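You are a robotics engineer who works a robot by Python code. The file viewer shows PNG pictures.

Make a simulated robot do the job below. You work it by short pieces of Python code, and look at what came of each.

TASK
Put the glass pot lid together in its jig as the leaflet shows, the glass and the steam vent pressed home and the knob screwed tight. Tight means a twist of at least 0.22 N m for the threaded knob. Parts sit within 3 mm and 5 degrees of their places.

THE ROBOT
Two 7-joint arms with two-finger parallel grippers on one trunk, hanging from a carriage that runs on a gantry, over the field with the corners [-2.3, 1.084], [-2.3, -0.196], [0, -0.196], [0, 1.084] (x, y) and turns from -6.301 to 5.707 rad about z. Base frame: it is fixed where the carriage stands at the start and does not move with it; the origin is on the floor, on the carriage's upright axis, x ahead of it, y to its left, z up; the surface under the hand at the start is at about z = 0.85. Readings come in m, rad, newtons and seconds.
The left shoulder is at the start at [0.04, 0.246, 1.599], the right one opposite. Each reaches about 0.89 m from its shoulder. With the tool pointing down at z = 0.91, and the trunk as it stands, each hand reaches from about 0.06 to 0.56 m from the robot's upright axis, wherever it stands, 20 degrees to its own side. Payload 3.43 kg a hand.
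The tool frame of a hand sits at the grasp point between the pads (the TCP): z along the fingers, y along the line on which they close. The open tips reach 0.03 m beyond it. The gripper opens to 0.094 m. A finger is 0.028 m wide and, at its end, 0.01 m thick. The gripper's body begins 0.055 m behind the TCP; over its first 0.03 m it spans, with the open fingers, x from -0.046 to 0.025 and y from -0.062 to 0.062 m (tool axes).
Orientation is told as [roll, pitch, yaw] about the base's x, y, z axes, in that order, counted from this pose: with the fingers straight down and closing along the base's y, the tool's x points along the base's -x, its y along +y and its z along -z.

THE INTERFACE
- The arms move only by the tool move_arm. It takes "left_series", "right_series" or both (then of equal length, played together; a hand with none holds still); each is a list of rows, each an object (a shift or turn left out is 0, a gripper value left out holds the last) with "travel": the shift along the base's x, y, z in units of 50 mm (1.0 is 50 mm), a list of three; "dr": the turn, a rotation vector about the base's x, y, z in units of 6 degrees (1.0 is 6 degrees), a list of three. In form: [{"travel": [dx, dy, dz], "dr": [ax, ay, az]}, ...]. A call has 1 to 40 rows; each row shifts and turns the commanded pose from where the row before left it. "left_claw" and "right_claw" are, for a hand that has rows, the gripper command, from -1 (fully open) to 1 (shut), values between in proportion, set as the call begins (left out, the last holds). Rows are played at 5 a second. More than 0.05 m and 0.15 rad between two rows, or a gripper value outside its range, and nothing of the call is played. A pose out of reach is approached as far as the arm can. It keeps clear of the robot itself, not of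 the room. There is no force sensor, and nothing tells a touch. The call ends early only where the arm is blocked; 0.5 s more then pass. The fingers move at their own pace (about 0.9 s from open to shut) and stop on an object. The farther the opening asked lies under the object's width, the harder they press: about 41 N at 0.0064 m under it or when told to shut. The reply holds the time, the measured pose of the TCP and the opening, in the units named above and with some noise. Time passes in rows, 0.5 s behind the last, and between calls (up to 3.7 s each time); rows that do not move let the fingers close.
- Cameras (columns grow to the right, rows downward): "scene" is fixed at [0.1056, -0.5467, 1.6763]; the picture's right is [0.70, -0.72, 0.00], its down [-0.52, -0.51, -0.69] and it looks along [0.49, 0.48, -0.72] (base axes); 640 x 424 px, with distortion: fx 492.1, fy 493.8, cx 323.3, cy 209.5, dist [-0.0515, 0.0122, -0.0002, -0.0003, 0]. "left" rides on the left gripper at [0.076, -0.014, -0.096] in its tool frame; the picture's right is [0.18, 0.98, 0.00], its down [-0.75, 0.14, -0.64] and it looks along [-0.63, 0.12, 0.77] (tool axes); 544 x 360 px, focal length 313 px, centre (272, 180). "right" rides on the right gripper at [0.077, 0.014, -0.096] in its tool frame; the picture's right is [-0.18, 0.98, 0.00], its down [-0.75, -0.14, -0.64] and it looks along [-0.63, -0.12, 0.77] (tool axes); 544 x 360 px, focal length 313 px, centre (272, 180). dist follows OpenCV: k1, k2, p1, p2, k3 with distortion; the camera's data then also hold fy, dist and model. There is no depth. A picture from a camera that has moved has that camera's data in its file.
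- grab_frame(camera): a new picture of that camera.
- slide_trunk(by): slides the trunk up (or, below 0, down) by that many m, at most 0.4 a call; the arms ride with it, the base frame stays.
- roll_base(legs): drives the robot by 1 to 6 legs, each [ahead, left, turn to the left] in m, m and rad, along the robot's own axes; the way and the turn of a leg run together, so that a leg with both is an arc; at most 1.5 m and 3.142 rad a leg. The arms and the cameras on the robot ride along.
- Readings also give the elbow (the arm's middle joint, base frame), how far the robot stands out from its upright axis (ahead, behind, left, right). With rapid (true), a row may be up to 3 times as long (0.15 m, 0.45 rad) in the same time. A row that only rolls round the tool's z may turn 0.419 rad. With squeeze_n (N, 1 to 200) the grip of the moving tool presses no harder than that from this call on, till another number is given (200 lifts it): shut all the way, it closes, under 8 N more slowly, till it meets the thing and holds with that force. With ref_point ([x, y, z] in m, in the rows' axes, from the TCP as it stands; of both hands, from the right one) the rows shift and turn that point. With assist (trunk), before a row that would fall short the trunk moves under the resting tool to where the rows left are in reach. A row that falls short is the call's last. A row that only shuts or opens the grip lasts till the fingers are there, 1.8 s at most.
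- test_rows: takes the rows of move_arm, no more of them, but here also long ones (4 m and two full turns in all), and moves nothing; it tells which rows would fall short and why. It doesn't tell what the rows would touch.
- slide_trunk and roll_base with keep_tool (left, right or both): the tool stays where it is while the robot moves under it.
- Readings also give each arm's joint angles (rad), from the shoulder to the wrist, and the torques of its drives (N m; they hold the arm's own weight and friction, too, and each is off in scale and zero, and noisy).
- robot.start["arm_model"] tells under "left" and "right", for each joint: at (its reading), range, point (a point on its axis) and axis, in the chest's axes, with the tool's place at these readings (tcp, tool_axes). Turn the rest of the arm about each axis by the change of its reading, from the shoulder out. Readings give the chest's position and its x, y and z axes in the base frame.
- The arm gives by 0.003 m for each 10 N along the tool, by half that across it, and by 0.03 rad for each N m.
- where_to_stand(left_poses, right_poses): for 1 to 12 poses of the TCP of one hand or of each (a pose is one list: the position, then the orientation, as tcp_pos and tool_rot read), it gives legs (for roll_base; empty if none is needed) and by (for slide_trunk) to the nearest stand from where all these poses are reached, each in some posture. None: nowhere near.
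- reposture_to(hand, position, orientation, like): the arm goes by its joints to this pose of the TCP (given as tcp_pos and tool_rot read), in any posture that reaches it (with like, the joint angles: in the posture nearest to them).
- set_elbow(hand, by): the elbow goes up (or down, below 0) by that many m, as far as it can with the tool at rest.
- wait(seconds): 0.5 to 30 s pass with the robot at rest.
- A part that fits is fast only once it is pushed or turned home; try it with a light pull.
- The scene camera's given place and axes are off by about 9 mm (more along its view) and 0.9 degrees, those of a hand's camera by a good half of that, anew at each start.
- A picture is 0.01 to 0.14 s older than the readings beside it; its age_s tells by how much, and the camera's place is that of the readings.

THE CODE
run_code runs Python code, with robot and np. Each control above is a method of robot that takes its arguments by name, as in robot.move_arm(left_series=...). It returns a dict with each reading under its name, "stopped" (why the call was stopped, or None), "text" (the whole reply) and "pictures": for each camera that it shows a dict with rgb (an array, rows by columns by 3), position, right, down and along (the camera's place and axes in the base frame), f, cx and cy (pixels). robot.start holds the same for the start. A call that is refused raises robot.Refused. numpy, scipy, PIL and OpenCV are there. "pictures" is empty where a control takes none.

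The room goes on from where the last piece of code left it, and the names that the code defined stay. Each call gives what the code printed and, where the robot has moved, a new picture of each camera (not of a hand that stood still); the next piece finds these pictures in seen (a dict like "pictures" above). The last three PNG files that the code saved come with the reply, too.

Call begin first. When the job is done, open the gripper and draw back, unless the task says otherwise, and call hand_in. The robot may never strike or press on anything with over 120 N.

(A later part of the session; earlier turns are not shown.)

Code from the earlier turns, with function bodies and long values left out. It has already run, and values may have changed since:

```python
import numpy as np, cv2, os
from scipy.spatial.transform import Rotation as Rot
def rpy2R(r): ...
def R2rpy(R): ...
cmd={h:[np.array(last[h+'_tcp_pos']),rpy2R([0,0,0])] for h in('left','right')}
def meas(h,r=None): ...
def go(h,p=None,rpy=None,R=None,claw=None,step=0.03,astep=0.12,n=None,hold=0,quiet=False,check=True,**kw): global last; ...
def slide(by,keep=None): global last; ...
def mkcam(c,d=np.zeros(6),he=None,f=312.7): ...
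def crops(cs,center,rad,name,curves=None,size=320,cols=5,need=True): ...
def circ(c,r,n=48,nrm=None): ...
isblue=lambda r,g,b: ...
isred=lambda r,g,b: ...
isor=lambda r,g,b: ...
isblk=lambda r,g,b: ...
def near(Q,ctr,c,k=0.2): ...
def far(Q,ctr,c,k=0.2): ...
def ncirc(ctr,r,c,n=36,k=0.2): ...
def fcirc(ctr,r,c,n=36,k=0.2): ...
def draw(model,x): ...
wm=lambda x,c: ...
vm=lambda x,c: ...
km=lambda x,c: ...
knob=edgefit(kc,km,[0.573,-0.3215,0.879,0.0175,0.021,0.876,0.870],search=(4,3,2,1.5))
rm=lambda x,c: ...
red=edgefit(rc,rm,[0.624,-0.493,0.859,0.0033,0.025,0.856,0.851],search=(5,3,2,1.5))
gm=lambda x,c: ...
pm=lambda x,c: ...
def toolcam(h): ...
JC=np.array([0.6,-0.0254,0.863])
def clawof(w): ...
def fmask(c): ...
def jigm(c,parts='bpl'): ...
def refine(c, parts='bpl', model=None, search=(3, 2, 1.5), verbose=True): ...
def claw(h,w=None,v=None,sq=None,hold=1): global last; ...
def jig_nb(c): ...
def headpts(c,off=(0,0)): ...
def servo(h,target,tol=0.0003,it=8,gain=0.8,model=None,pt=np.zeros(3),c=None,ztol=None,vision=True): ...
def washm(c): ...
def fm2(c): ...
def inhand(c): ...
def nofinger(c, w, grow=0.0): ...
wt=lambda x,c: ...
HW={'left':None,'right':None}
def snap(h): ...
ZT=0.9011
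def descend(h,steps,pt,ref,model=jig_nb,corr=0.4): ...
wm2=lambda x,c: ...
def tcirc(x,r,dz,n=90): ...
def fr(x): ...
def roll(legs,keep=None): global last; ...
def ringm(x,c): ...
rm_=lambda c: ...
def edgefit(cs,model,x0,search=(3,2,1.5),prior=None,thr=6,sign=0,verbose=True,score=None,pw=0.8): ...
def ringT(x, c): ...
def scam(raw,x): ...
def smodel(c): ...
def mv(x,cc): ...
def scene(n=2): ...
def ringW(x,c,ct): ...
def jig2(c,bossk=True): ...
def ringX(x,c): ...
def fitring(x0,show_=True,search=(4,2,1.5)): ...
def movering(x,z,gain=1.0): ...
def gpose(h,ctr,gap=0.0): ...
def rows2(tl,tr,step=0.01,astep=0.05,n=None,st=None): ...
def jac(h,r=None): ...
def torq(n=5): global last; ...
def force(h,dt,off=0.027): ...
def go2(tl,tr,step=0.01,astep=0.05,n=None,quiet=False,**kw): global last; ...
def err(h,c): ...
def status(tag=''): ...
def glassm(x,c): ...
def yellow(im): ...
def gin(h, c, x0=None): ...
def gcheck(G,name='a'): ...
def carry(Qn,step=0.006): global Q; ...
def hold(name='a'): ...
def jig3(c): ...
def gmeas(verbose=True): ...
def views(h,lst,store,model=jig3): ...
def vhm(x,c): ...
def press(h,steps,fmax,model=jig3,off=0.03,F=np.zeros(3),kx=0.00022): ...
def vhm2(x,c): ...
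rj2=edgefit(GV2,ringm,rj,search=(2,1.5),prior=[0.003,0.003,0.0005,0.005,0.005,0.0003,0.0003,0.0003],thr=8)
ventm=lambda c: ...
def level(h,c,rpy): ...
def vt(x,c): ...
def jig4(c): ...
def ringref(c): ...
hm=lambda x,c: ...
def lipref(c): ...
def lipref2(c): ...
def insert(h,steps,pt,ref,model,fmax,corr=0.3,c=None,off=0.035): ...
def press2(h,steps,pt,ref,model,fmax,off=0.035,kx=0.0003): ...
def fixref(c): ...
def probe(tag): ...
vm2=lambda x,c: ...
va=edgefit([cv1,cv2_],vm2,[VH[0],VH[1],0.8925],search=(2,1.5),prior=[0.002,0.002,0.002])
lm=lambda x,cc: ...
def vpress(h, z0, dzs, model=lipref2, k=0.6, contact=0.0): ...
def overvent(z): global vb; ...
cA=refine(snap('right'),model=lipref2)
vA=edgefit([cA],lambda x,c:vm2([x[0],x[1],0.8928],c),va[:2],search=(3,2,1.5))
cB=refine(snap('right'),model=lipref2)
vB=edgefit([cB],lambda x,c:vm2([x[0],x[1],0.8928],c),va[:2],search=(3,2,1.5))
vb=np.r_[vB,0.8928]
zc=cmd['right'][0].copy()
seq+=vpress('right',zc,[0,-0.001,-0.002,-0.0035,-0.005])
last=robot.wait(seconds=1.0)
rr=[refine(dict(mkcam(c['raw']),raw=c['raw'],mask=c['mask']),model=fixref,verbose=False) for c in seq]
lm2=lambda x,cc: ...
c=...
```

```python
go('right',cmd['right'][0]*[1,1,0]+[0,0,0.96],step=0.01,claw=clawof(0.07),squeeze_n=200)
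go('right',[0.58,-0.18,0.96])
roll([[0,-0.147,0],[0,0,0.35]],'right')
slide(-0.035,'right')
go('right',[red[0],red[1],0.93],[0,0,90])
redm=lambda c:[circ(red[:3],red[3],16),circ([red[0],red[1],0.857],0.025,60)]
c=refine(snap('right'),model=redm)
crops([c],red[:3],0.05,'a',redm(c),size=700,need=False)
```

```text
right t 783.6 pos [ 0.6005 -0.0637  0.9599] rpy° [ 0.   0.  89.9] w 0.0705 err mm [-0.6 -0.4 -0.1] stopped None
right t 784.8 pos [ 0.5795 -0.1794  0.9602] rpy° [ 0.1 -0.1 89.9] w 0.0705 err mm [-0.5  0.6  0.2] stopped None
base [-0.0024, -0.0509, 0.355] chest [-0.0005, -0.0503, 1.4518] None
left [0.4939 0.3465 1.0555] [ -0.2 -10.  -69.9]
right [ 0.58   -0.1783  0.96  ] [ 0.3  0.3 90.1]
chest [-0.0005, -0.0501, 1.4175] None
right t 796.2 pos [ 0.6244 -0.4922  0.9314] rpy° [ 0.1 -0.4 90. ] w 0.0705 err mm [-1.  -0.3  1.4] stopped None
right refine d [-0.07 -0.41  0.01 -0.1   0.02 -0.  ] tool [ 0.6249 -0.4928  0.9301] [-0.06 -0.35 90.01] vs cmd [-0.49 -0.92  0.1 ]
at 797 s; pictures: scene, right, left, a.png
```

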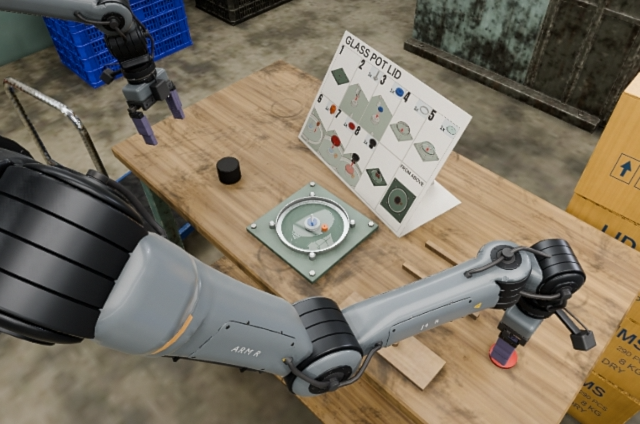

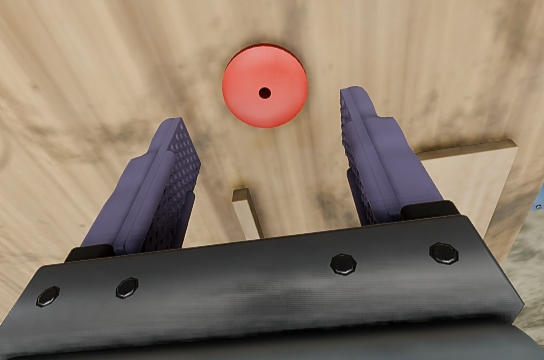

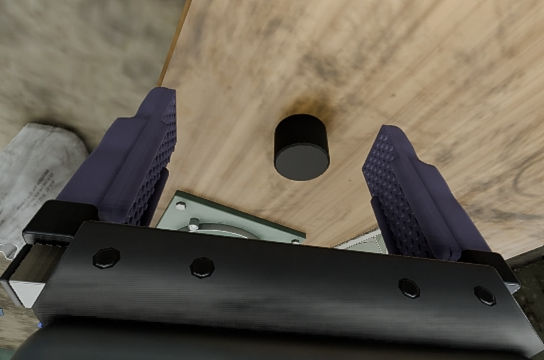

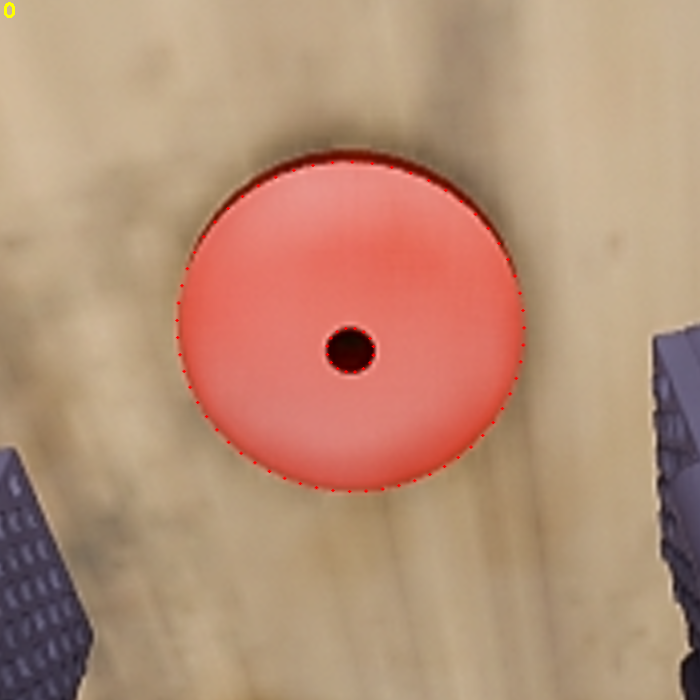

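```python
Rw=level('right',c,[0,0,90])
go('right',cmd['right'][0]+[0.0005,0.0009,-0.04],R=Rw,step=0.012,claw=clawof(0.06))
c=servo('right',[red[0],red[1],0.8812],model=redm,tol=0.0004,it=5,gain=0.85,ztol=0.0005)
claw('right',v=1,sq=20); last=robot.wait(seconds=0.5)
c1=refine(snap('right'),model=redm)
go('right',cmd['right'][0]+[0,0,0.07],step=0.012)
c2=snap('right'); print(c2['raw']['w'])
t=inhand(c2)
def rt(x,c):
    Rr=Rot.from_rotvec([0,x[3],0]).as_matrix(); o=np.array([x[0],x[1],x[2]])
    B=circ([0,0,0],0.025,90); return [circ([0,0,-0.009],0.0034,20)@Rr.T+o,(B-[0,0,0.006])@Rr.T+o,((B@Rr.T+o),B[:,0]>0.012)]
z0=c1['p'][2]-0.851; print(z0)
rx=edgefit([t],rt,[0,0,z0,0],search=(2,1.5,1.2),prior=[0.002,0.002,0.0004,0.02],thr=8)
crops([t],[0,0,0.024],0.035,'a',draw(rt,rx),size=800,need=False)
```

```text
right t 797.8 pos [ 0.6244 -0.4922  0.8903] rpy° [ 0.1  0.2 90. ] w 0.0604 err mm [-1.5 -1.2  0.3] stopped None
  e mm [ 0.35 -0.41 -9.34] rpy [ 0.04  0.24 90.03] cmd-target [0.5 0.9 8.8]
  e mm [ 0.36 -0.3  -0.74] rpy [ 0.08  0.19 89.99] cmd-target [0.8 0.6 0.9]
  e mm [-0.37  0.55 -0.08] rpy [ 0.04  0.21 89.95] cmd-target [1.1 0.3 0.2]
  e mm [-0.27  0.52  0.01] rpy [ 0.04  0.21 89.95] cmd-target [0.8 0.8 0.2]
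  e mm [ 0.44 -0.3   0.18] rpy [ 0.05  0.21 90.  ] cmd-target [0.6 1.2 0.2]
right width 0.0477
right refine d [ 0.63 -0.31  0.1   0.   -0.05  0.  ] tool [ 0.6255 -0.4916  0.8809] [ 0.05  0.21 90.  ] vs cmd [-0.44 -0.91 -0.48]
right t 806.4 pos [ 0.6255 -0.4912  0.9513] rpy° [ 0.1  0.2 90. ] w 0.0477 err mm [-0.4 -0.5 -0.1] stopped None
0.0477
0.02988885478175407
fit [-0.0001  0.0001  0.0302 -0.0051] n 114 med 0.24
at 807 s; pictures: scene, right, a.png
```

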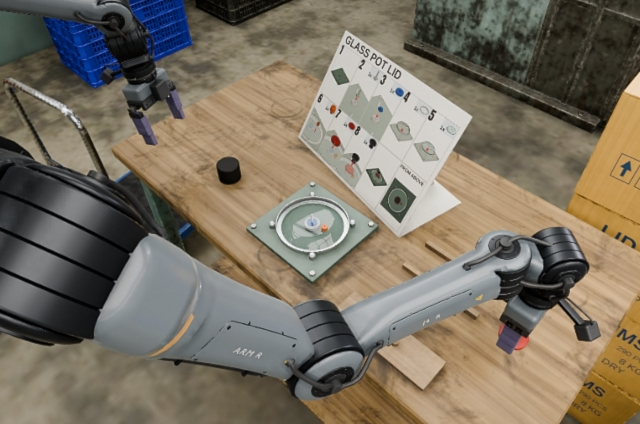

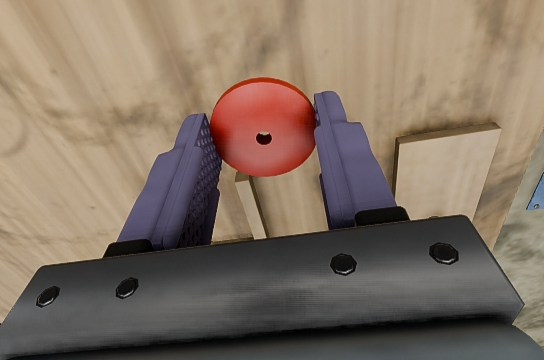

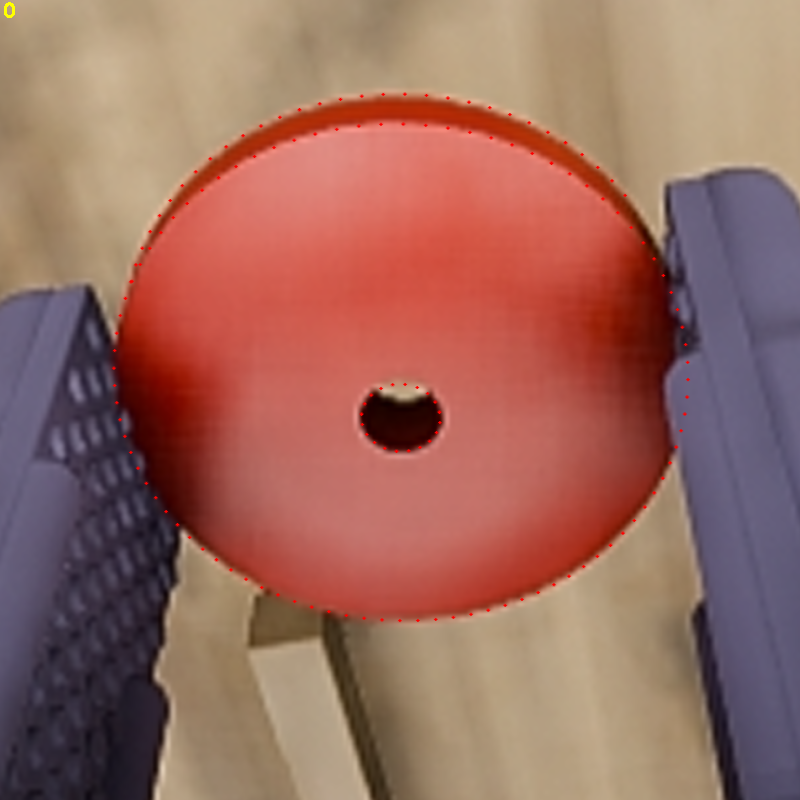

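```python
HW['right']=np.vstack([circ([0,0,0.021],0.027),circ([0,0,0.030],0.027)])
PT=np.array([rx[0],rx[1],0.030])
tm=lambda x,c:[circ([x[0],x[1],ZT],0.0022,16)]
print(edgefit([rr[6]],tm,JC[:2],search=(2,1.5),thr=8),edgefit([rr[0]],tm,JC[:2],search=(2,1.5),thr=8))
go('right',[0.60,-0.30,0.955],step=0.03)
go('right',[JC[0],JC[1]+0.028,0.955],step=0.03)
c=refine(snap('right'),model=fixref); st=edgefit([c],tm,JC[:2],search=(2,1.5),thr=8)
rjn=edgefit([c],lm2,np.zeros(4),search=(3,2,1.5),thr=8,prior=[0.0002,0.001,0.002,0.002])
crops([c],[JC[0],JC[1],0.89],0.05,'a',tm(st,0)+lm2(rjn,0),size=800,need=False)
```

```text
fit [ 0.6002 -0.0252] n 16 med 0.26
fit [ 0.6003 -0.0252] n 16 med 0.28
[ 0.6002 -0.0252] [ 0.6003 -0.0252]
right t 808.8 pos [ 0.5986 -0.2999  0.9548] rpy° [ 0.1  0.3 90. ] w 0.0477 err mm [-1.4  0.1 -0.2] stopped None
right t 811.4 pos [0.5984 0.0013 0.9541] rpy° [ 0.1  0.3 90. ] w 0.0477 err mm [-1.6 -1.3 -0.9] stopped None
right refine d [ 0.07  0.06  0.33  0.08 -0.09  0.06] tool [0.5992 0.0023 0.9555] [ 0.05  0.19 89.97] vs cmd [-0.83 -0.29  0.53]
fit [ 0.5996 -0.0252] n 12 med 0.22
fit [ 0.0001 -0.     -0.0011 -0.0003] n 54 med 0.11
at 812 s; pictures: scene, right, a.png
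```

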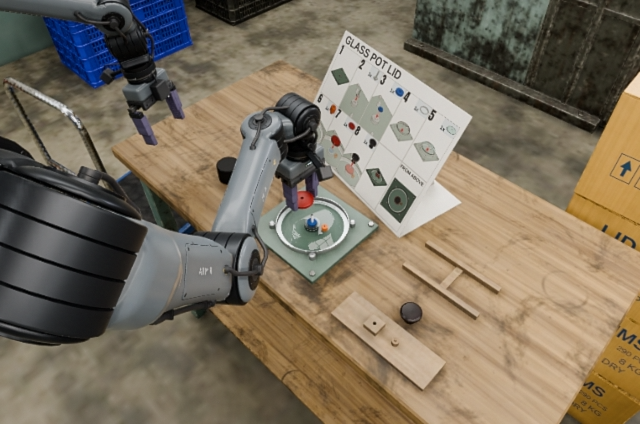

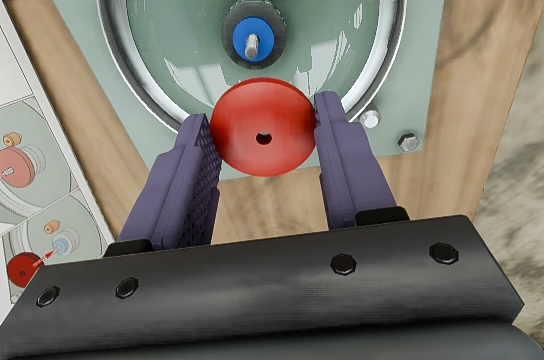

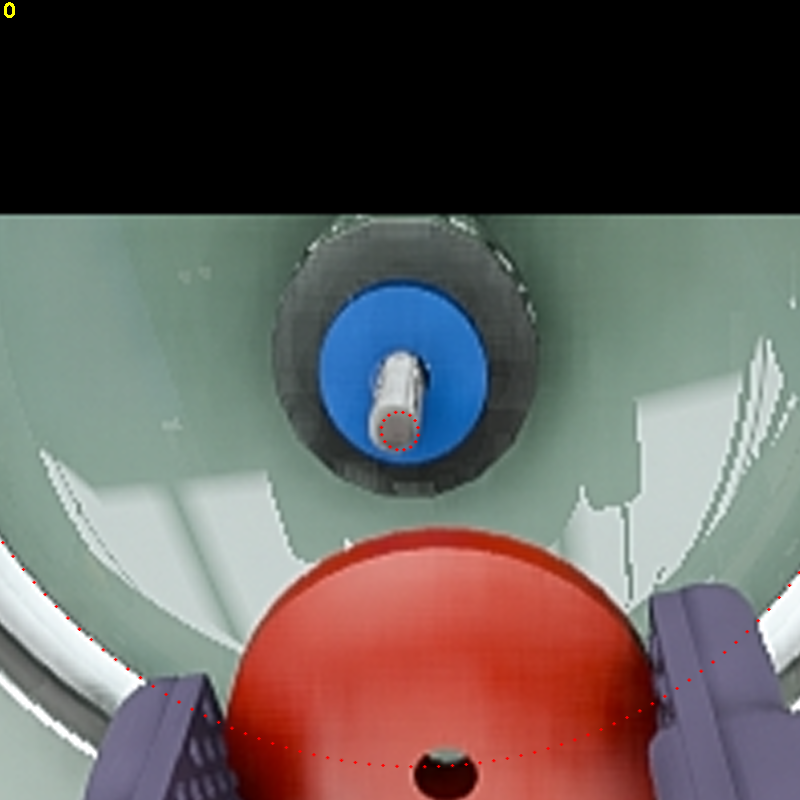

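```python
rj2[0]+=rjn[3]; rj2[1]+=rjn[2]
ST=np.array([0.6001,-0.0255,ZT])
go('right',[ST[0]+0.0006,ST[1],0.95],step=0.01,quiet=True)
go('right',[ST[0]+0.0006,ST[1],0.934],step=0.004,quiet=True)
c=servo('right',ST+[0,0,0.0015],model=lipref2,pt=PT,tol=0.00025,it=7,gain=0.5,ztol=0.0008)
T0=torq(6)
cs=insert('right',[0.0015,0.0015,0.002,0.004],PT,ST,lipref2,2.5,c=c,off=0.03)
crops(cs,ST,0.03,'a',None,size=400,need=False)
```

```text
e mm [-0.01  0.77 -1.38] rpy [ 0.09  0.21 89.97] cmd-target [0.5 0.1 1.4]
  e mm [-0.03  0.81 -1.41] rpy [ 0.09  0.21 89.97] cmd-target [0.5 0.5 0.7]
  e mm [ 0.12  0.76 -0.24] rpy [ 0.04  0.18 89.98] cmd-target [0.5 0.9 0. ]
  e mm [-0.67 -0.01 -0.23] rpy [ 0.04  0.23 89.95] cmd-target [ 0.6  1.3 -0.1]
  e mm [ 0.14 -0.75 -0.04] rpy [ 0.02  0.21 89.98] cmd-target [ 0.2  1.3 -0.2]
  e mm [ 0.1  -0.73 -0.06] rpy [ 0.02  0.21 89.98] cmd-target [ 0.3  0.9 -0.3]
  e mm [0.14 0.7  0.02] rpy [ 0.03  0.23 89.92] cmd-target [ 0.4  0.5 -0.3]
off mm [-0.11 -0.78  0.52] lag [-0.5 -1.4  0.8] F [-0.1  0.4 -0.4]
off mm [ 0.3  -0.02 -1.11] lag [-0.1 -0.9  0.7] F [-0.   0.4 -0.2]
off mm [ 0.47 -0.28 -2.87] lag [ 0.2 -1.2  0.9] F [-0.  -0.   0.3]
off mm [ 0.5  -0.05 -7.15] lag [ 0.3 -1.   0.6] F [ 0.   0.3 -0.3]
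at 831 s; pictures: scene, right, a.png
```

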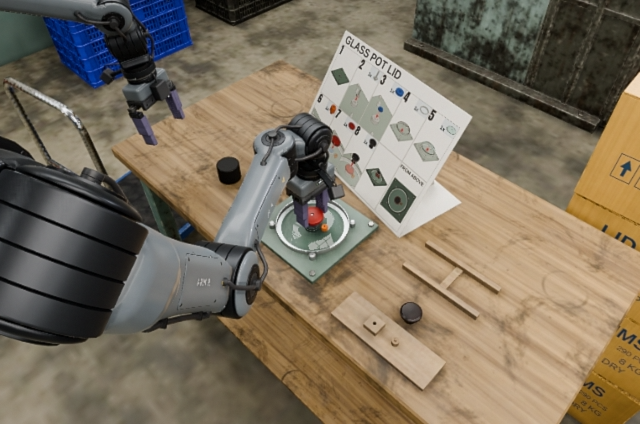

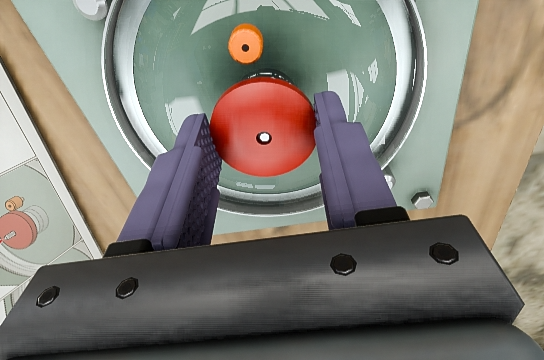

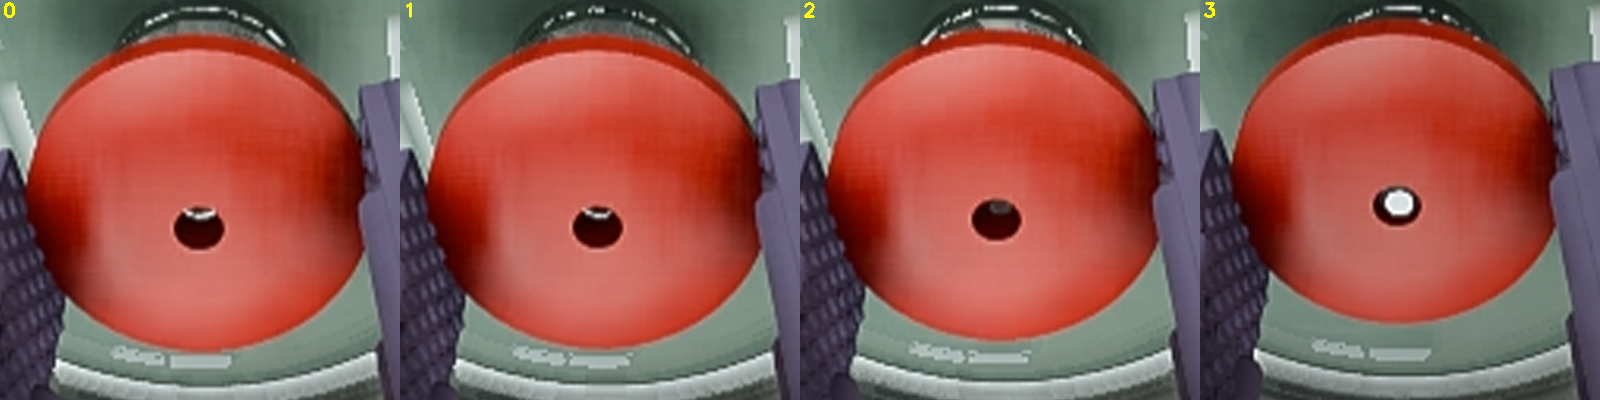

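```python
cs=insert('right',[0.004,0.004,0.0015,0.001,0.001],PT,ST,lipref2,1.2,c=cs[-1],off=0.03)
go('right',cmd['right'][0]+[0,0,0.0005],quiet=True)
claw('right',0.064,sq=40); HW['right']=None
c1=refine(snap('right'),model=lipref2)
go('right',cmd['right'][0]+[0,0,0.04],step=0.008,quiet=True)
c2=refine(snap('right'),model=lipref2)
go('right',[0.60,-0.085,0.96],[0,-20,90],claw=-1,quiet=True)
c3=refine(snap('right'),model=lipref2)
rm2=lambda x,c:[circ([x[0],x[1],x[2]+0.006],0.025,60)]
rd=edgefit([c1,c2,c3],rm2,[ST[0],ST[1],0.8835],search=(2,1.5),thr=8)
st=edgefit([c1,c2,c3],lambda x,c:[circ(x,0.0022,16)],ST,search=(1.5,1.2),thr=8)
crops([c1,c2,c3],[ST[0],ST[1]-0.008,0.89],0.042,'a',rm2(rd,0)+[circ(st,0.0022,12)],size=530,need=False)
```

```text
off mm [  0.47  -0.21 -11.46] lag [ 0.4 -1.2  0.3] F [-0.1  0.1  0.6]
off mm [  0.49  -0.32 -14.91] lag [ 0.6 -1.4  0.9] F [-0.1  0.6  0.1]
off mm [  0.34   0.04 -16.48] lag [ 0.6 -1.1  0.8] F [ 0.1  0.5 -0.1]
off mm [  0.26   0.05 -17.6 ] lag [ 0.6 -1.1  0.7] F [ 0.2  0.6 -0.6]
off mm [  0.46   0.02 -17.99] lag [ 0.9 -1.1  1.3] F [ 0.1  0.6 -1.8]
right width 0.0638
right refine d [-0.19 -0.08 -0.06  0.04  0.04 -0.16] tool [ 0.6006 -0.0255  0.9131] [ 0.05  0.22 89.96] vs cmd [ 0.81 -1.11  0.81]
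right refine d [ 0.5  -0.1   0.67  0.08 -0.35  0.06] tool [ 0.5996 -0.0253  0.9526] [ 0.    0.21 89.95] vs cmd [-0.11 -0.92  0.25]
right refine d [ 0.25  0.95  0.15  0.37 -0.05 -0.12] tool [ 0.5999 -0.0866  0.96  ] [  0.03 -19.82  89.97] vs cmd [-0.09 -1.63  0.03]
fit [ 0.6004 -0.0256  0.8829] n 179 med 0.12
fit [ 0.6004 -0.0253  0.9011] n 48 med 0.26
at 850 s; pictures: scene, right, a.png
```

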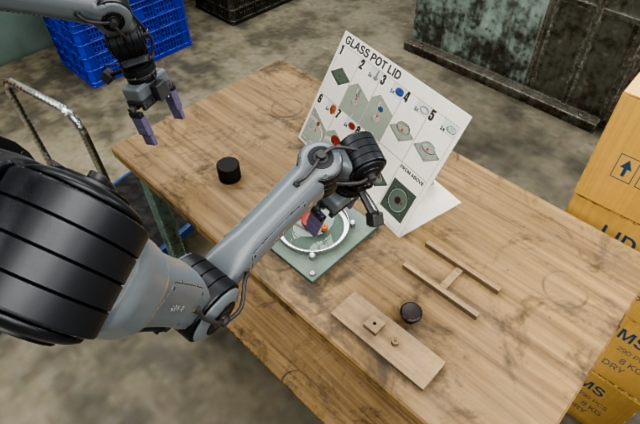

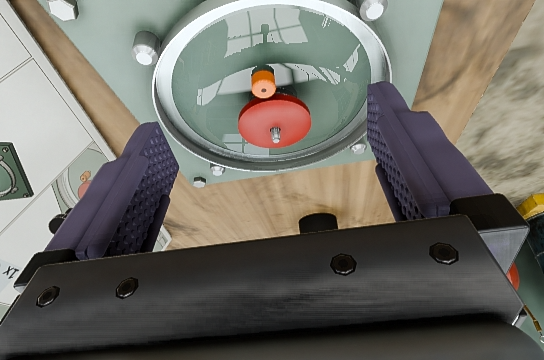

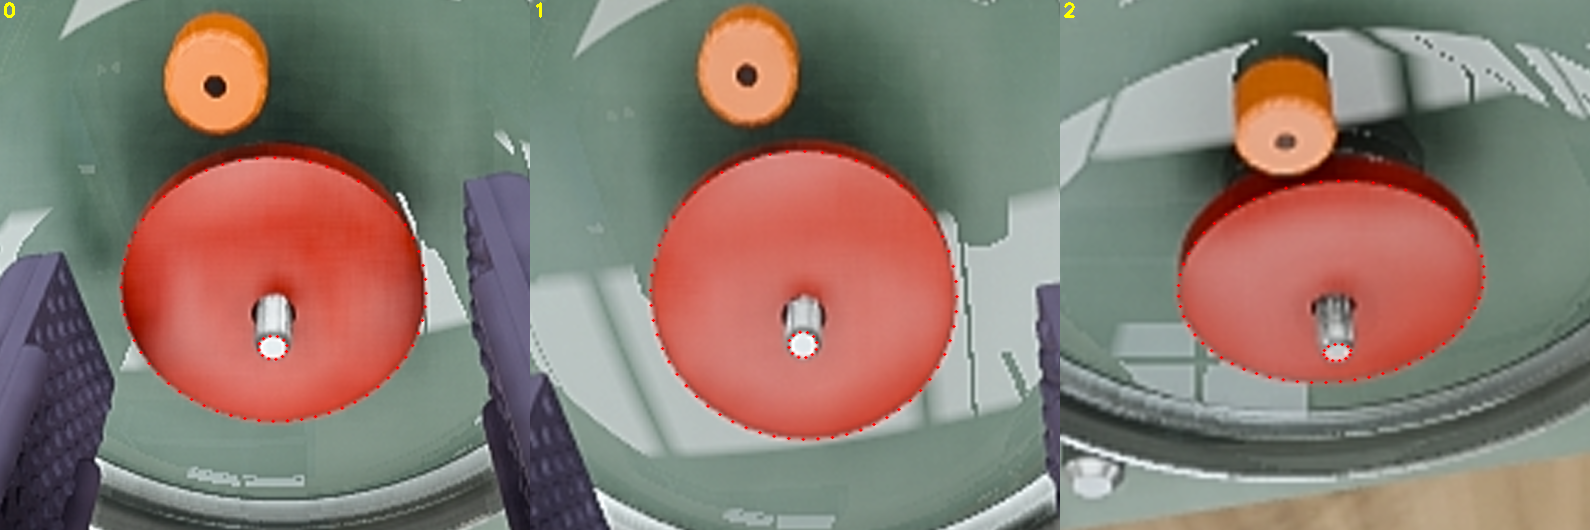

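```python
ST=np.array([0.6003,-0.0254,ZT])
go('right',[0.58,-0.22,0.95],[0,0,90],quiet=True)
go('right',[knob[0],knob[1],0.925],[0,0,90],claw=clawof(0.056),squeeze_n=200,step=0.02)
knm=lambda c:km(knob,c)
c=refine(snap('right'),model=knm)
go('right',cmd['right'][0]+[knob[0]-c['p'][0],knob[1]-c['p'][1],0.894-c['p'][2]],step=0.008,quiet=True)
c=servo('right',[knob[0],knob[1],0.874],model=knm,pt=np.array([0,0,0.02]),tol=0.0003,it=6,gain=0.5,ztol=0.001)
claw('right',v=1,sq=7); last=robot.wait(seconds=1.5); claw('right',v=1,sq=25)
c1=refine(snap('right'),model=knm)
go('right',cmd['right'][0]+[0,0,0.06],step=0.012)
c2=snap('right'); print(c2['raw']['w']); t=inhand(c2)
def kt(x,c):
    Rr=Rot.from_rotvec([0,x[3],0]).as_matrix(); o=np.array(x[:3]); B=circ([0,0,0],0.021,90)
    return [circ([0,0,0],0.018,90)@Rr.T+o,((B+[0,0,0.0027])@Rr.T+o,B[:,0]<-0.005),((B+[0,0,0.0086])@Rr.T+o,B[:,0]>0.005)]
z0=c1['p'][2]-knob[2]; print(z0)
kx=edgefit([t],kt,[0,0,z0,0],search=(2,1.5,1.2),prior=[0.002,0.002,0.0003,0.01],thr=8)
crops([t],[0,0,0.02],0.035,'a',lambda c:draw(kt,kx)(c)+[circ([kx[0],kx[1],kx[2]+0.0284],0.011,24)],size=800,need=False)
```

```text
right t 853.2 pos [ 0.5708 -0.3221  0.9247] rpy° [-0.1  0.2 89.8] w 0.0556 err mm [ 0.6 -1.4 -0.3] stopped None
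right refine d [ 0.31 -0.22 -0.01 -0.03 -0.07 -0.  ] tool [ 0.5706 -0.3221  0.9249] [-0.07  0.29 89.82] vs cmd [ 0.33 -1.38 -0.05]
  e mm [ 0.06  0.25 -0.64] rpy [-0.04  0.27 89.79] cmd-target [-0.3  1.4  0.1]
right width 0.041
right width 0.0406
right refine d [ 0.37 -0.46 -0.14 -0.04 -0.01 -0.  ] tool [ 0.5703 -0.3209  0.8946] [-0.04  0.27 89.79] vs cmd [ 0.4  -1.58  0.57]
right t 862.5 pos [ 0.5706 -0.3207  0.9549] rpy° [-0.1  0.2 89.8] w 0.0406 err mm [ 0.7 -1.3  0.8] stopped None
0.0406
0.015183109955681728
fit [-0.0003  0.0002  0.0152 -0.0049] n 119 med 0.18
at 863 s; pictures: scene, right, a.png
```

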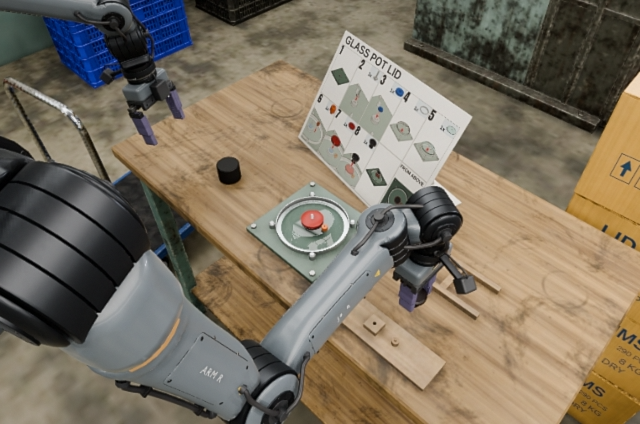

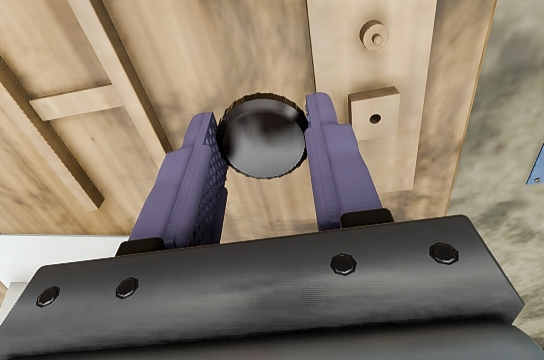

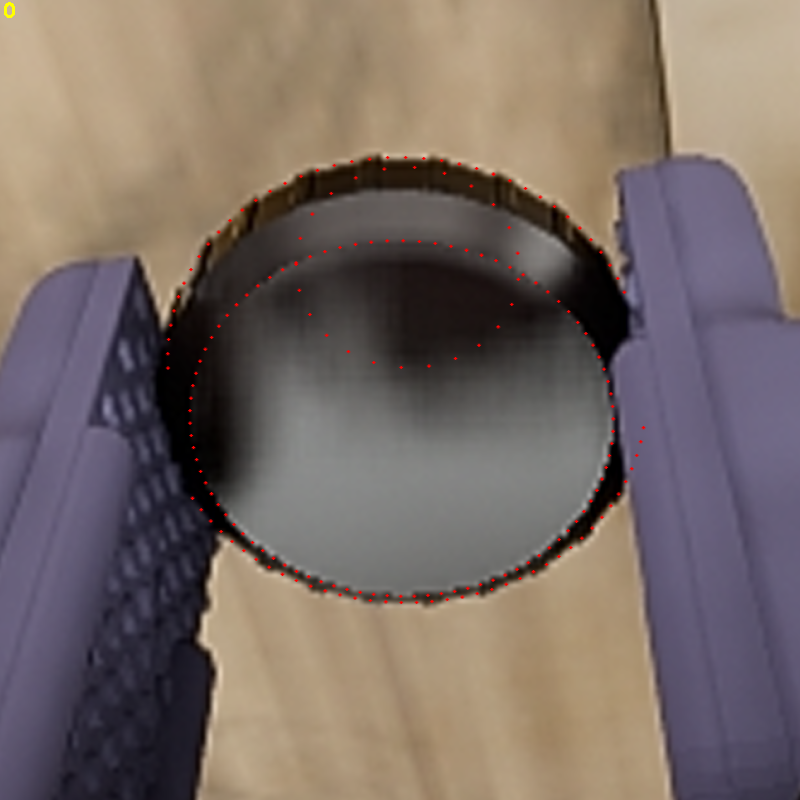

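```python
HW['right']=np.vstack([circ([0,0,0.015],0.023),circ([0,0,0.026],0.023),circ([0,0,0.0436],0.013)])
PT=np.array([-0.0004,0.0002,0.0436])
go('right',[0.585,-0.2,0.962],quiet=True)
go('right',[ST[0],ST[1]+0.0012,0.962],step=0.025)
print([l for l in last['text'].split('\n') if 'turn' in l or 'right_joint a' in l])
def spin(ang,dz=0,step=0.2):
    n=int(np.ceil(abs(ang)/step)); return [{'travel':[0,0,dz/n/0.05],'dr':[0,0,ang/n/np.radians(6)]}]*n
print(robot.test_rows(right_series=spin(1.5,step=0.14))['text'])
print(robot.test_rows(right_series=spin(-4.0,step=0.14))['text'])
go('left',[0.49,0.24,1.0],[0,-35,-50])
go('left',[0.478,0.12,0.96],[0,-40,-50])
cl=snap('left'); crops([cl],[ST[0],ST[1],0.9],0.06,'a',None,size=900,need=False)
```

```text
right t 866.5 pos [ 0.6001 -0.0257  0.962 ] rpy° [-0.1  0.2 89.8] w 0.0406 err mm [-0.2 -1.5  0. ] stopped None
['right_joint angles: [0.475, -0.024, -0.258, 1.248, 0.559, -1.742, -1.524]', "right joints allow a turn about the tool's z of: [5.236, -3.142]"]
every row is in reach
every row is in reach
left t 868.0 pos [0.4901 0.2412 0.9995] rpy° [ -0.2 -35.  -49.7] w 0.094 err mm [ 0.1  1.2 -0.5] stopped None
left t 869.5 pos [0.4794 0.1193 0.9598] rpy° [  0.3 -40.1 -50.1] w 0.094 err mm [ 1.4 -0.7 -0.2] stopped None
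at 870 s; pictures: scene, right, left, a.png
```

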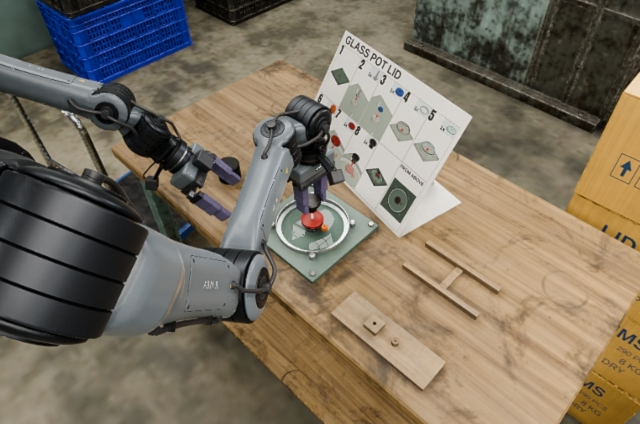

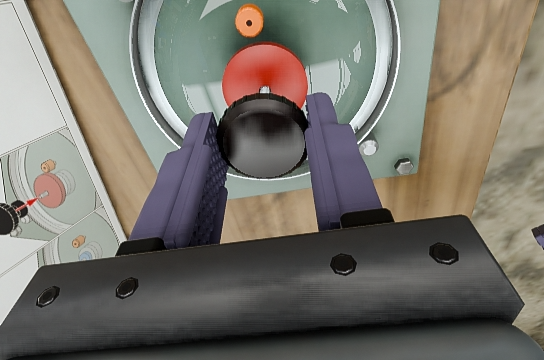

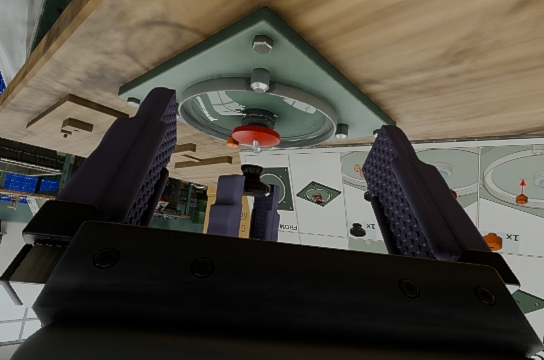

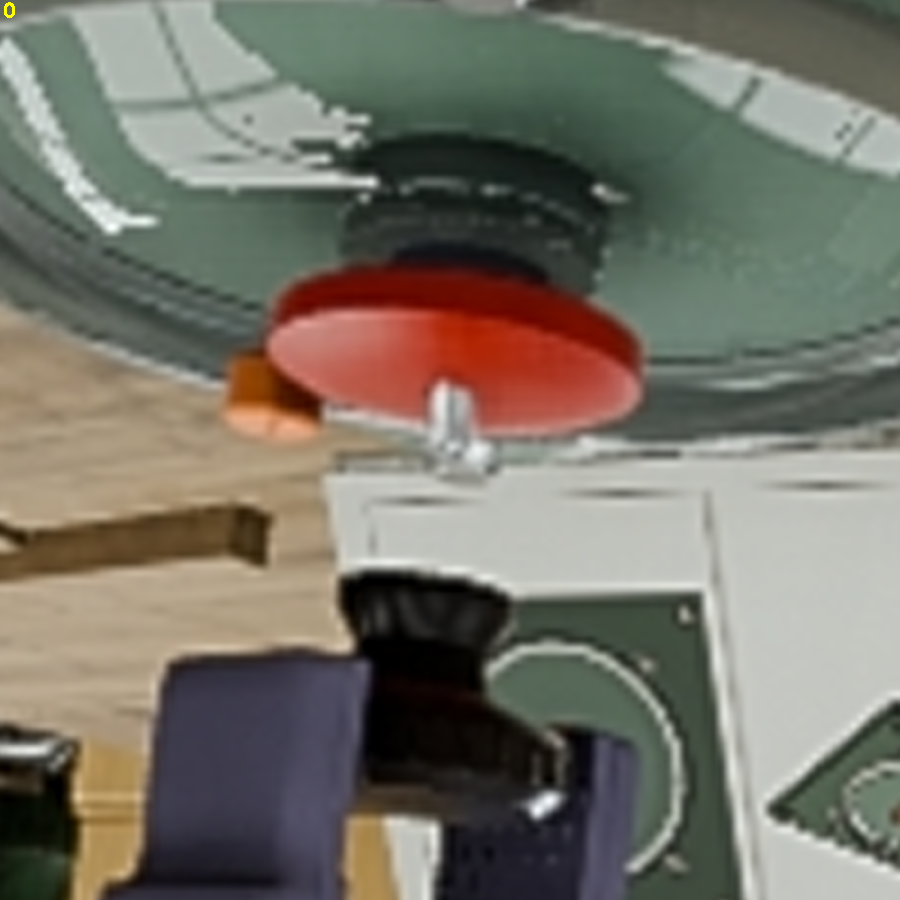

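```python
go('right',cmd['right'][0]+[0,0,-0.014],step=0.004,quiet=True)
c=servo('right',ST+[0,0,0.0015],model=lipref2,pt=PT,tol=0.00025,it=7,gain=0.45,ztol=0.0008)
T0=torq(8)
cs=insert('right',[0.0012]*9,PT,ST,lipref2,2.5,c=c,off=0.04)
cl=snap('left'); crops([cl],[ST[0],ST[1],0.9],0.04,'a',[circ(cs[-1]['p']+cs[-1]['R']@PT,0.011,24)],size=700,need=False)
```

```text
e mm [ 0.42 -0.4  -2.31] rpy [-0.09  0.31 89.84] cmd-target [-0.2  1.6  1.8]
  e mm [ 0.45 -0.33 -1.24] rpy [-0.08  0.28 89.81] cmd-target [-0.   1.4  0.8]
  e mm [ 0.42 -0.26 -1.26] rpy [-0.08  0.28 89.81] cmd-target [0.2 1.3 0.2]
  e mm [-0.31 -0.09 -0.17] rpy [-0.12  0.3  89.82] cmd-target [ 0.4  1.2 -0.4]
  e mm [-0.36 -0.05 -0.23] rpy [-0.13  0.31 89.82] cmd-target [ 0.2  1.1 -0.4]
  e mm [-0.35 -0.12 -0.24] rpy [-0.13  0.3  89.82] cmd-target [ 0.1  1.1 -0.5]
  e mm [-0.35 -0.1  -0.24] rpy [-0.13  0.3  89.82] cmd-target [-0.1  1.  -0.7]
off mm [-0.16  0.76  0.01] lag [-0.1 -0.   0.4] F [-0.   0.1  0.4]
off mm [-0.87  0.03 -1.04] lag [-0.8 -0.5  0.5] F [-0.   0.3 -0.1]
off mm [-0.24 -0.58 -2.1 ] lag [-0.4 -1.1  0.7] F [-0.1 -0.1  0.2]
off mm [-0.13 -0.28 -4.11] lag [-0.4 -1.  -0.2] F [0.4 0.1 1.7]
off mm [-0.21 -0.25 -4.29] lag [-0.5 -1.1  0.9] F [-0.3 -0.2  0.8]
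off mm [ 0.15 -0.19 -4.4 ] lag [-0.2 -1.1  2. ] F [ 0.7  0.5 -3. ]
at 894 s; pictures: scene, right, a.png
```

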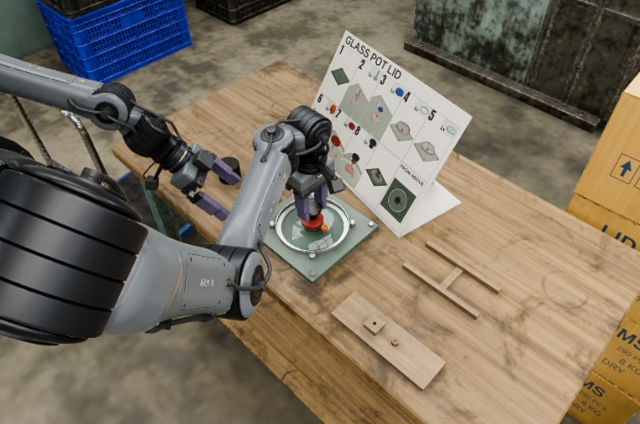

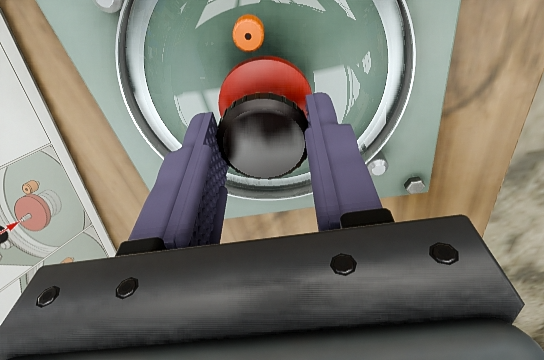

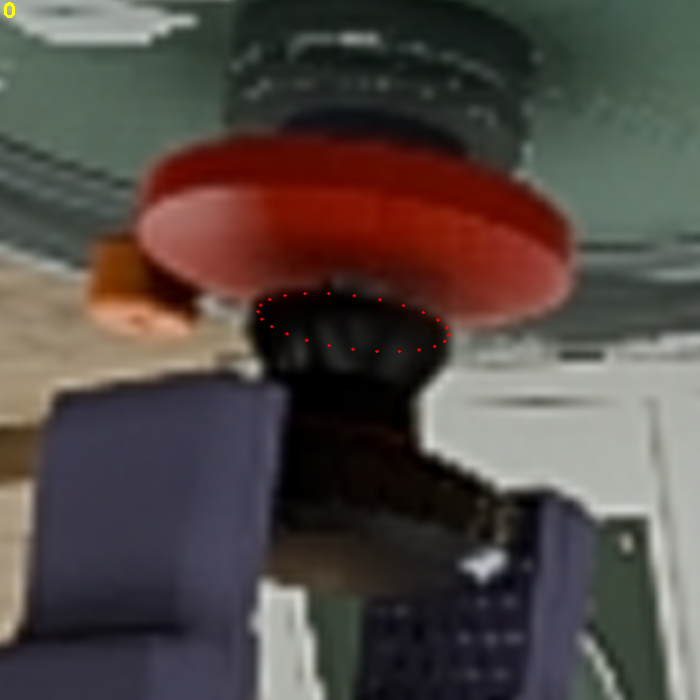

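```python
import inspect
print(cmd['right'][0], np.degrees(R2rpy(cmd['right'][1])) if np.abs(R2rpy(cmd['right'][1])).max()<7 else R2rpy(cmd['right'][1]))
print(meas('right'))
print({k:v for k,v in last.items() if k not in('text','pictures')})
print(T0)
```

```text
[ 0.6008 -0.0247  0.9383] [ 0.  0. 90.]
(array([ 0.5991, -0.0264,  0.9392]), array([[-0.0048, -1.    ,  0.002 ],
       [-1.    ,  0.0048, -0.006 ],
       [ 0.006 , -0.002 , -1.    ]]))
{'stopped': None, 'time': 893.5, 'left_tcp_pos': [0.4771, 0.1194, 0.9599], 'left_tool_rot': [0.005, -0.7, -0.874], 'left_grip_width': 0.094, 'left_joint angles': [1.189, 0.489, -1.833, 1.525, -0.422, -0.108, 1.201], 'left_joint torques': [13.44, -0.45, 7.8, 4.39, 0.89, 0.14, 0.04], 'left_elbow': [0.1748, 0.4178, 1.2904], 'right_tcp_pos': [0.5991, -0.0264, 0.9392], 'right_tool_rot': [-0.002, 0.006, 1.566], 'right_grip_width': 0.0406, 'right_joint angles': [0.476, -0.051, -0.237, 1.176, 0.62, -1.672, -1.595], 'right_joint torques': [16.49, -0.86, -0.49, 8.41, -0.05, -0.04, -0.12], 'right_elbow': [0.2855, -0.179, 1.129], 'trunk travel left (down, up)': [-0.569, 0.212], 'robot x, y, heading': [-0.0024, -0.0509, 0.355], 'stands out': [0.625, 0.094, 0.456, 0.306], 'chest position': [-0.0004, -0.0503, 1.4165], 'chest axes': [[0.9376, 0.3477, 0.0001], [-0.3477, 0.9376, 0.0], [-0.0001, 0.0, 1.0]]}
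{'left': array([13.3275, -0.2762,  7.62  ,  4.1475,  0.8725,  0.1388,  0.0413]), 'right': array([18.2913, -1.1887, -0.2212,  9.2275, -0.0737, -0.165 , -0.115 ])}
at 894 s; pictures: none, as the robot has not moved
```

```python
def kstat(n=4,tag=''):
    global last
    T=[];P=[];Y=[];Rp=[]
    for i in range(n):
        last=robot.move_arm(right_series=[{'travel':[0,0,0]}])
        T.append(last['right_joint torques']);P.append(last['right_tcp_pos']);Rp.append(last['right_tool_rot'])
    T=np.mean(T,0);P=np.mean(P,0)
    Rm=Rot.from_matrix([rpy2R(np.array(r)) for r in Rp]).mean().as_matrix()
    dr=np.degrees(Rot.from_matrix(Rm@cmd['right'][1].T).as_rotvec())
    F=force('right',T-T0['right'],0.04)
    print(tag,'yaw cmd %.0f'%np.degrees(R2rpy(cmd['right'][1])[2]),'P',P.round(4),'lag mm',((P-cmd['right'][0])*1000).round(1),'rot lag',dr.round(2),'t7 %.3f'%T[6],'F',F.round(1),'w',last['right_grip_width'])
    return T,P,dr
def kturn(deg,dz=0,astep=0.1):
    Rn=Rot.from_euler('z',np.radians(deg)).as_matrix()@cmd['right'][1]
    go('right',cmd['right'][0]+[0,0,dz],R=Rn,astep=astep,quiet=True,check=False)
kstat()
for i in range(3):
    kturn(-30,-0.0002); T,P,dr=kstat()
    if abs(T[6]+0.1)>0.25: break
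```

```text
yaw cmd 90 P [ 0.5992 -0.0264  0.9392] lag mm [-1.6 -1.7  0.9] rot lag [-0.34 -0.11 -0.27] t7 -0.118 F [ 0.3  0.5 -2.8] w 0.0406
 yaw cmd 60 P [ 0.599  -0.0261  0.9391] lag mm [-1.8 -1.4  1. ] rot lag [-0.38  0.15 -0.01] t7 -0.028 F [ 1.4 -0.4 -3.2] w 0.0406
 yaw cmd 30 P [ 0.599  -0.0261  0.939 ] lag mm [-1.8 -1.4  1.1] rot lag [-0.13  0.45 -0.03] t7 -0.025 F [ 1.4  0.9 -3.6] w 0.0406
 yaw cmd 0 P [ 0.5998 -0.0255  0.939 ] lag mm [-1.  -0.8  1.3] rot lag [ 0.06  0.4  -0.17] t7 -0.075 F [ 1.5  0.8 -3.8] w 0.0406
at 903 s; pictures: scene, right
```

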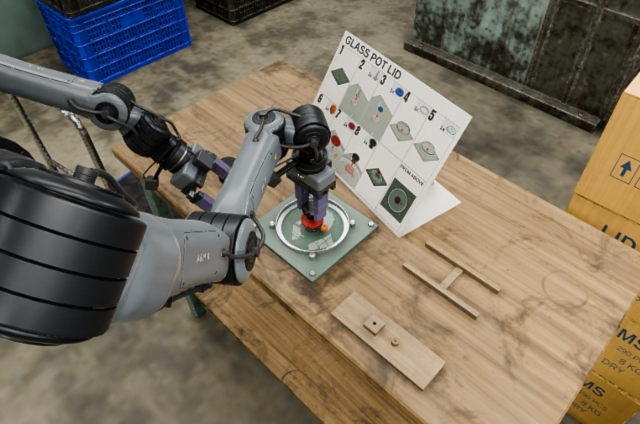

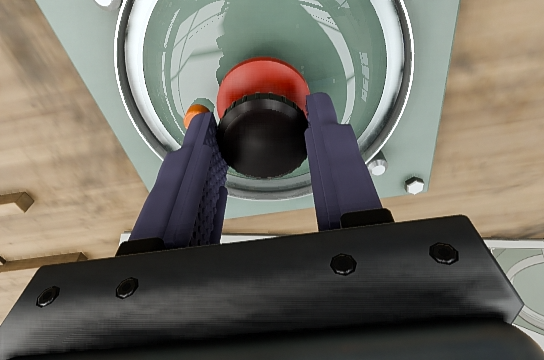

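```python
for i in range(5):
    kturn(-27,-0.0002); T,P,dr=kstat()
    if abs(T[6]+0.1)>0.25: break
```

```text
yaw cmd -27 P [ 0.6    -0.0256  0.9389] lag mm [-0.8 -0.9  1.4] rot lag [0.1  0.33 0.07] t7 -0.045 F [ 1.6  0.7 -3.3] w 0.0406
 yaw cmd -54 P [ 0.6    -0.0255  0.9388] lag mm [-0.8 -0.8  1.5] rot lag [ 0.04  0.24 -0.26] t7 -0.065 F [ 1.8  0.9 -4. ] w 0.0406
 yaw cmd -81 P [ 0.6002 -0.0256  0.9388] lag mm [-0.6 -1.   1.7] rot lag [ 0.23  0.38 -0.19] t7 -0.092 F [ 2.  1. -4.] w 0.0406
 yaw cmd -108 P [ 0.6    -0.0255  0.9387] lag mm [-0.8 -0.8  1.8] rot lag [-0.02  0.13 -0.17] t7 -0.053 F [ 2.1  1.  -4. ] w 0.0406
 yaw cmd -135 P [ 0.5997 -0.0255  0.9387] lag mm [-1.1 -0.8  2. ] rot lag [-0.01 -0.01 -0.06] t7 -0.113 F [ 0.8  1.2 -1. ] w 0.0406
at 916 s; pictures: scene, right
```

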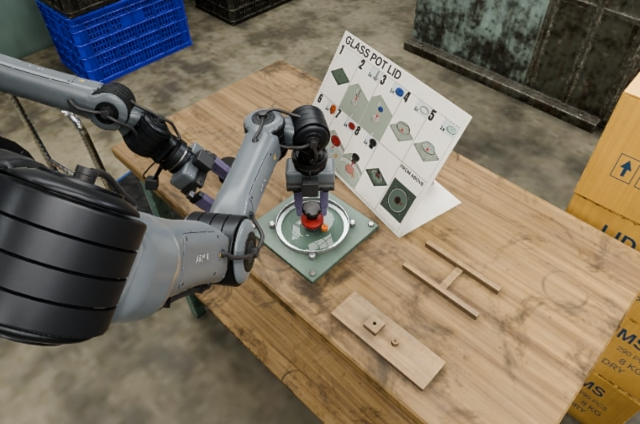

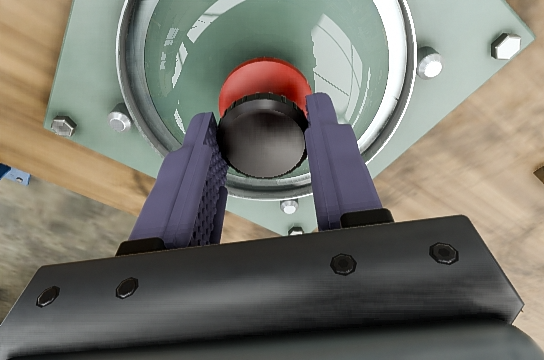

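```python
go('right',cmd['right'][0]+[0,0,0.001],quiet=True); kstat()
claw('right',0.058); kstat()
cl=snap('left'); cr=snap('right')
crops([cl,cr],[0.6003,-0.0254,0.9],0.04,'k',size=600,cols=2,need=False)
```

```text
 yaw cmd -135 P [ 0.5997 -0.0255  0.9387] lag mm [-1.1 -0.8  1. ] rot lag [-0.04 -0.04 -0.05] t7 -0.068 F [ 0.6  0.9 -0.3] w 0.0406
right width 0.0574
 yaw cmd -135 P [ 0.6007 -0.027   0.9389] lag mm [-0.1 -2.3  1.2] rot lag [ 0.02  0.02 -0.05] t7 -0.087 F [ 1.1  1.7 -1.3] w 0.0574
at 921 s; pictures: scene, right, k.png
```

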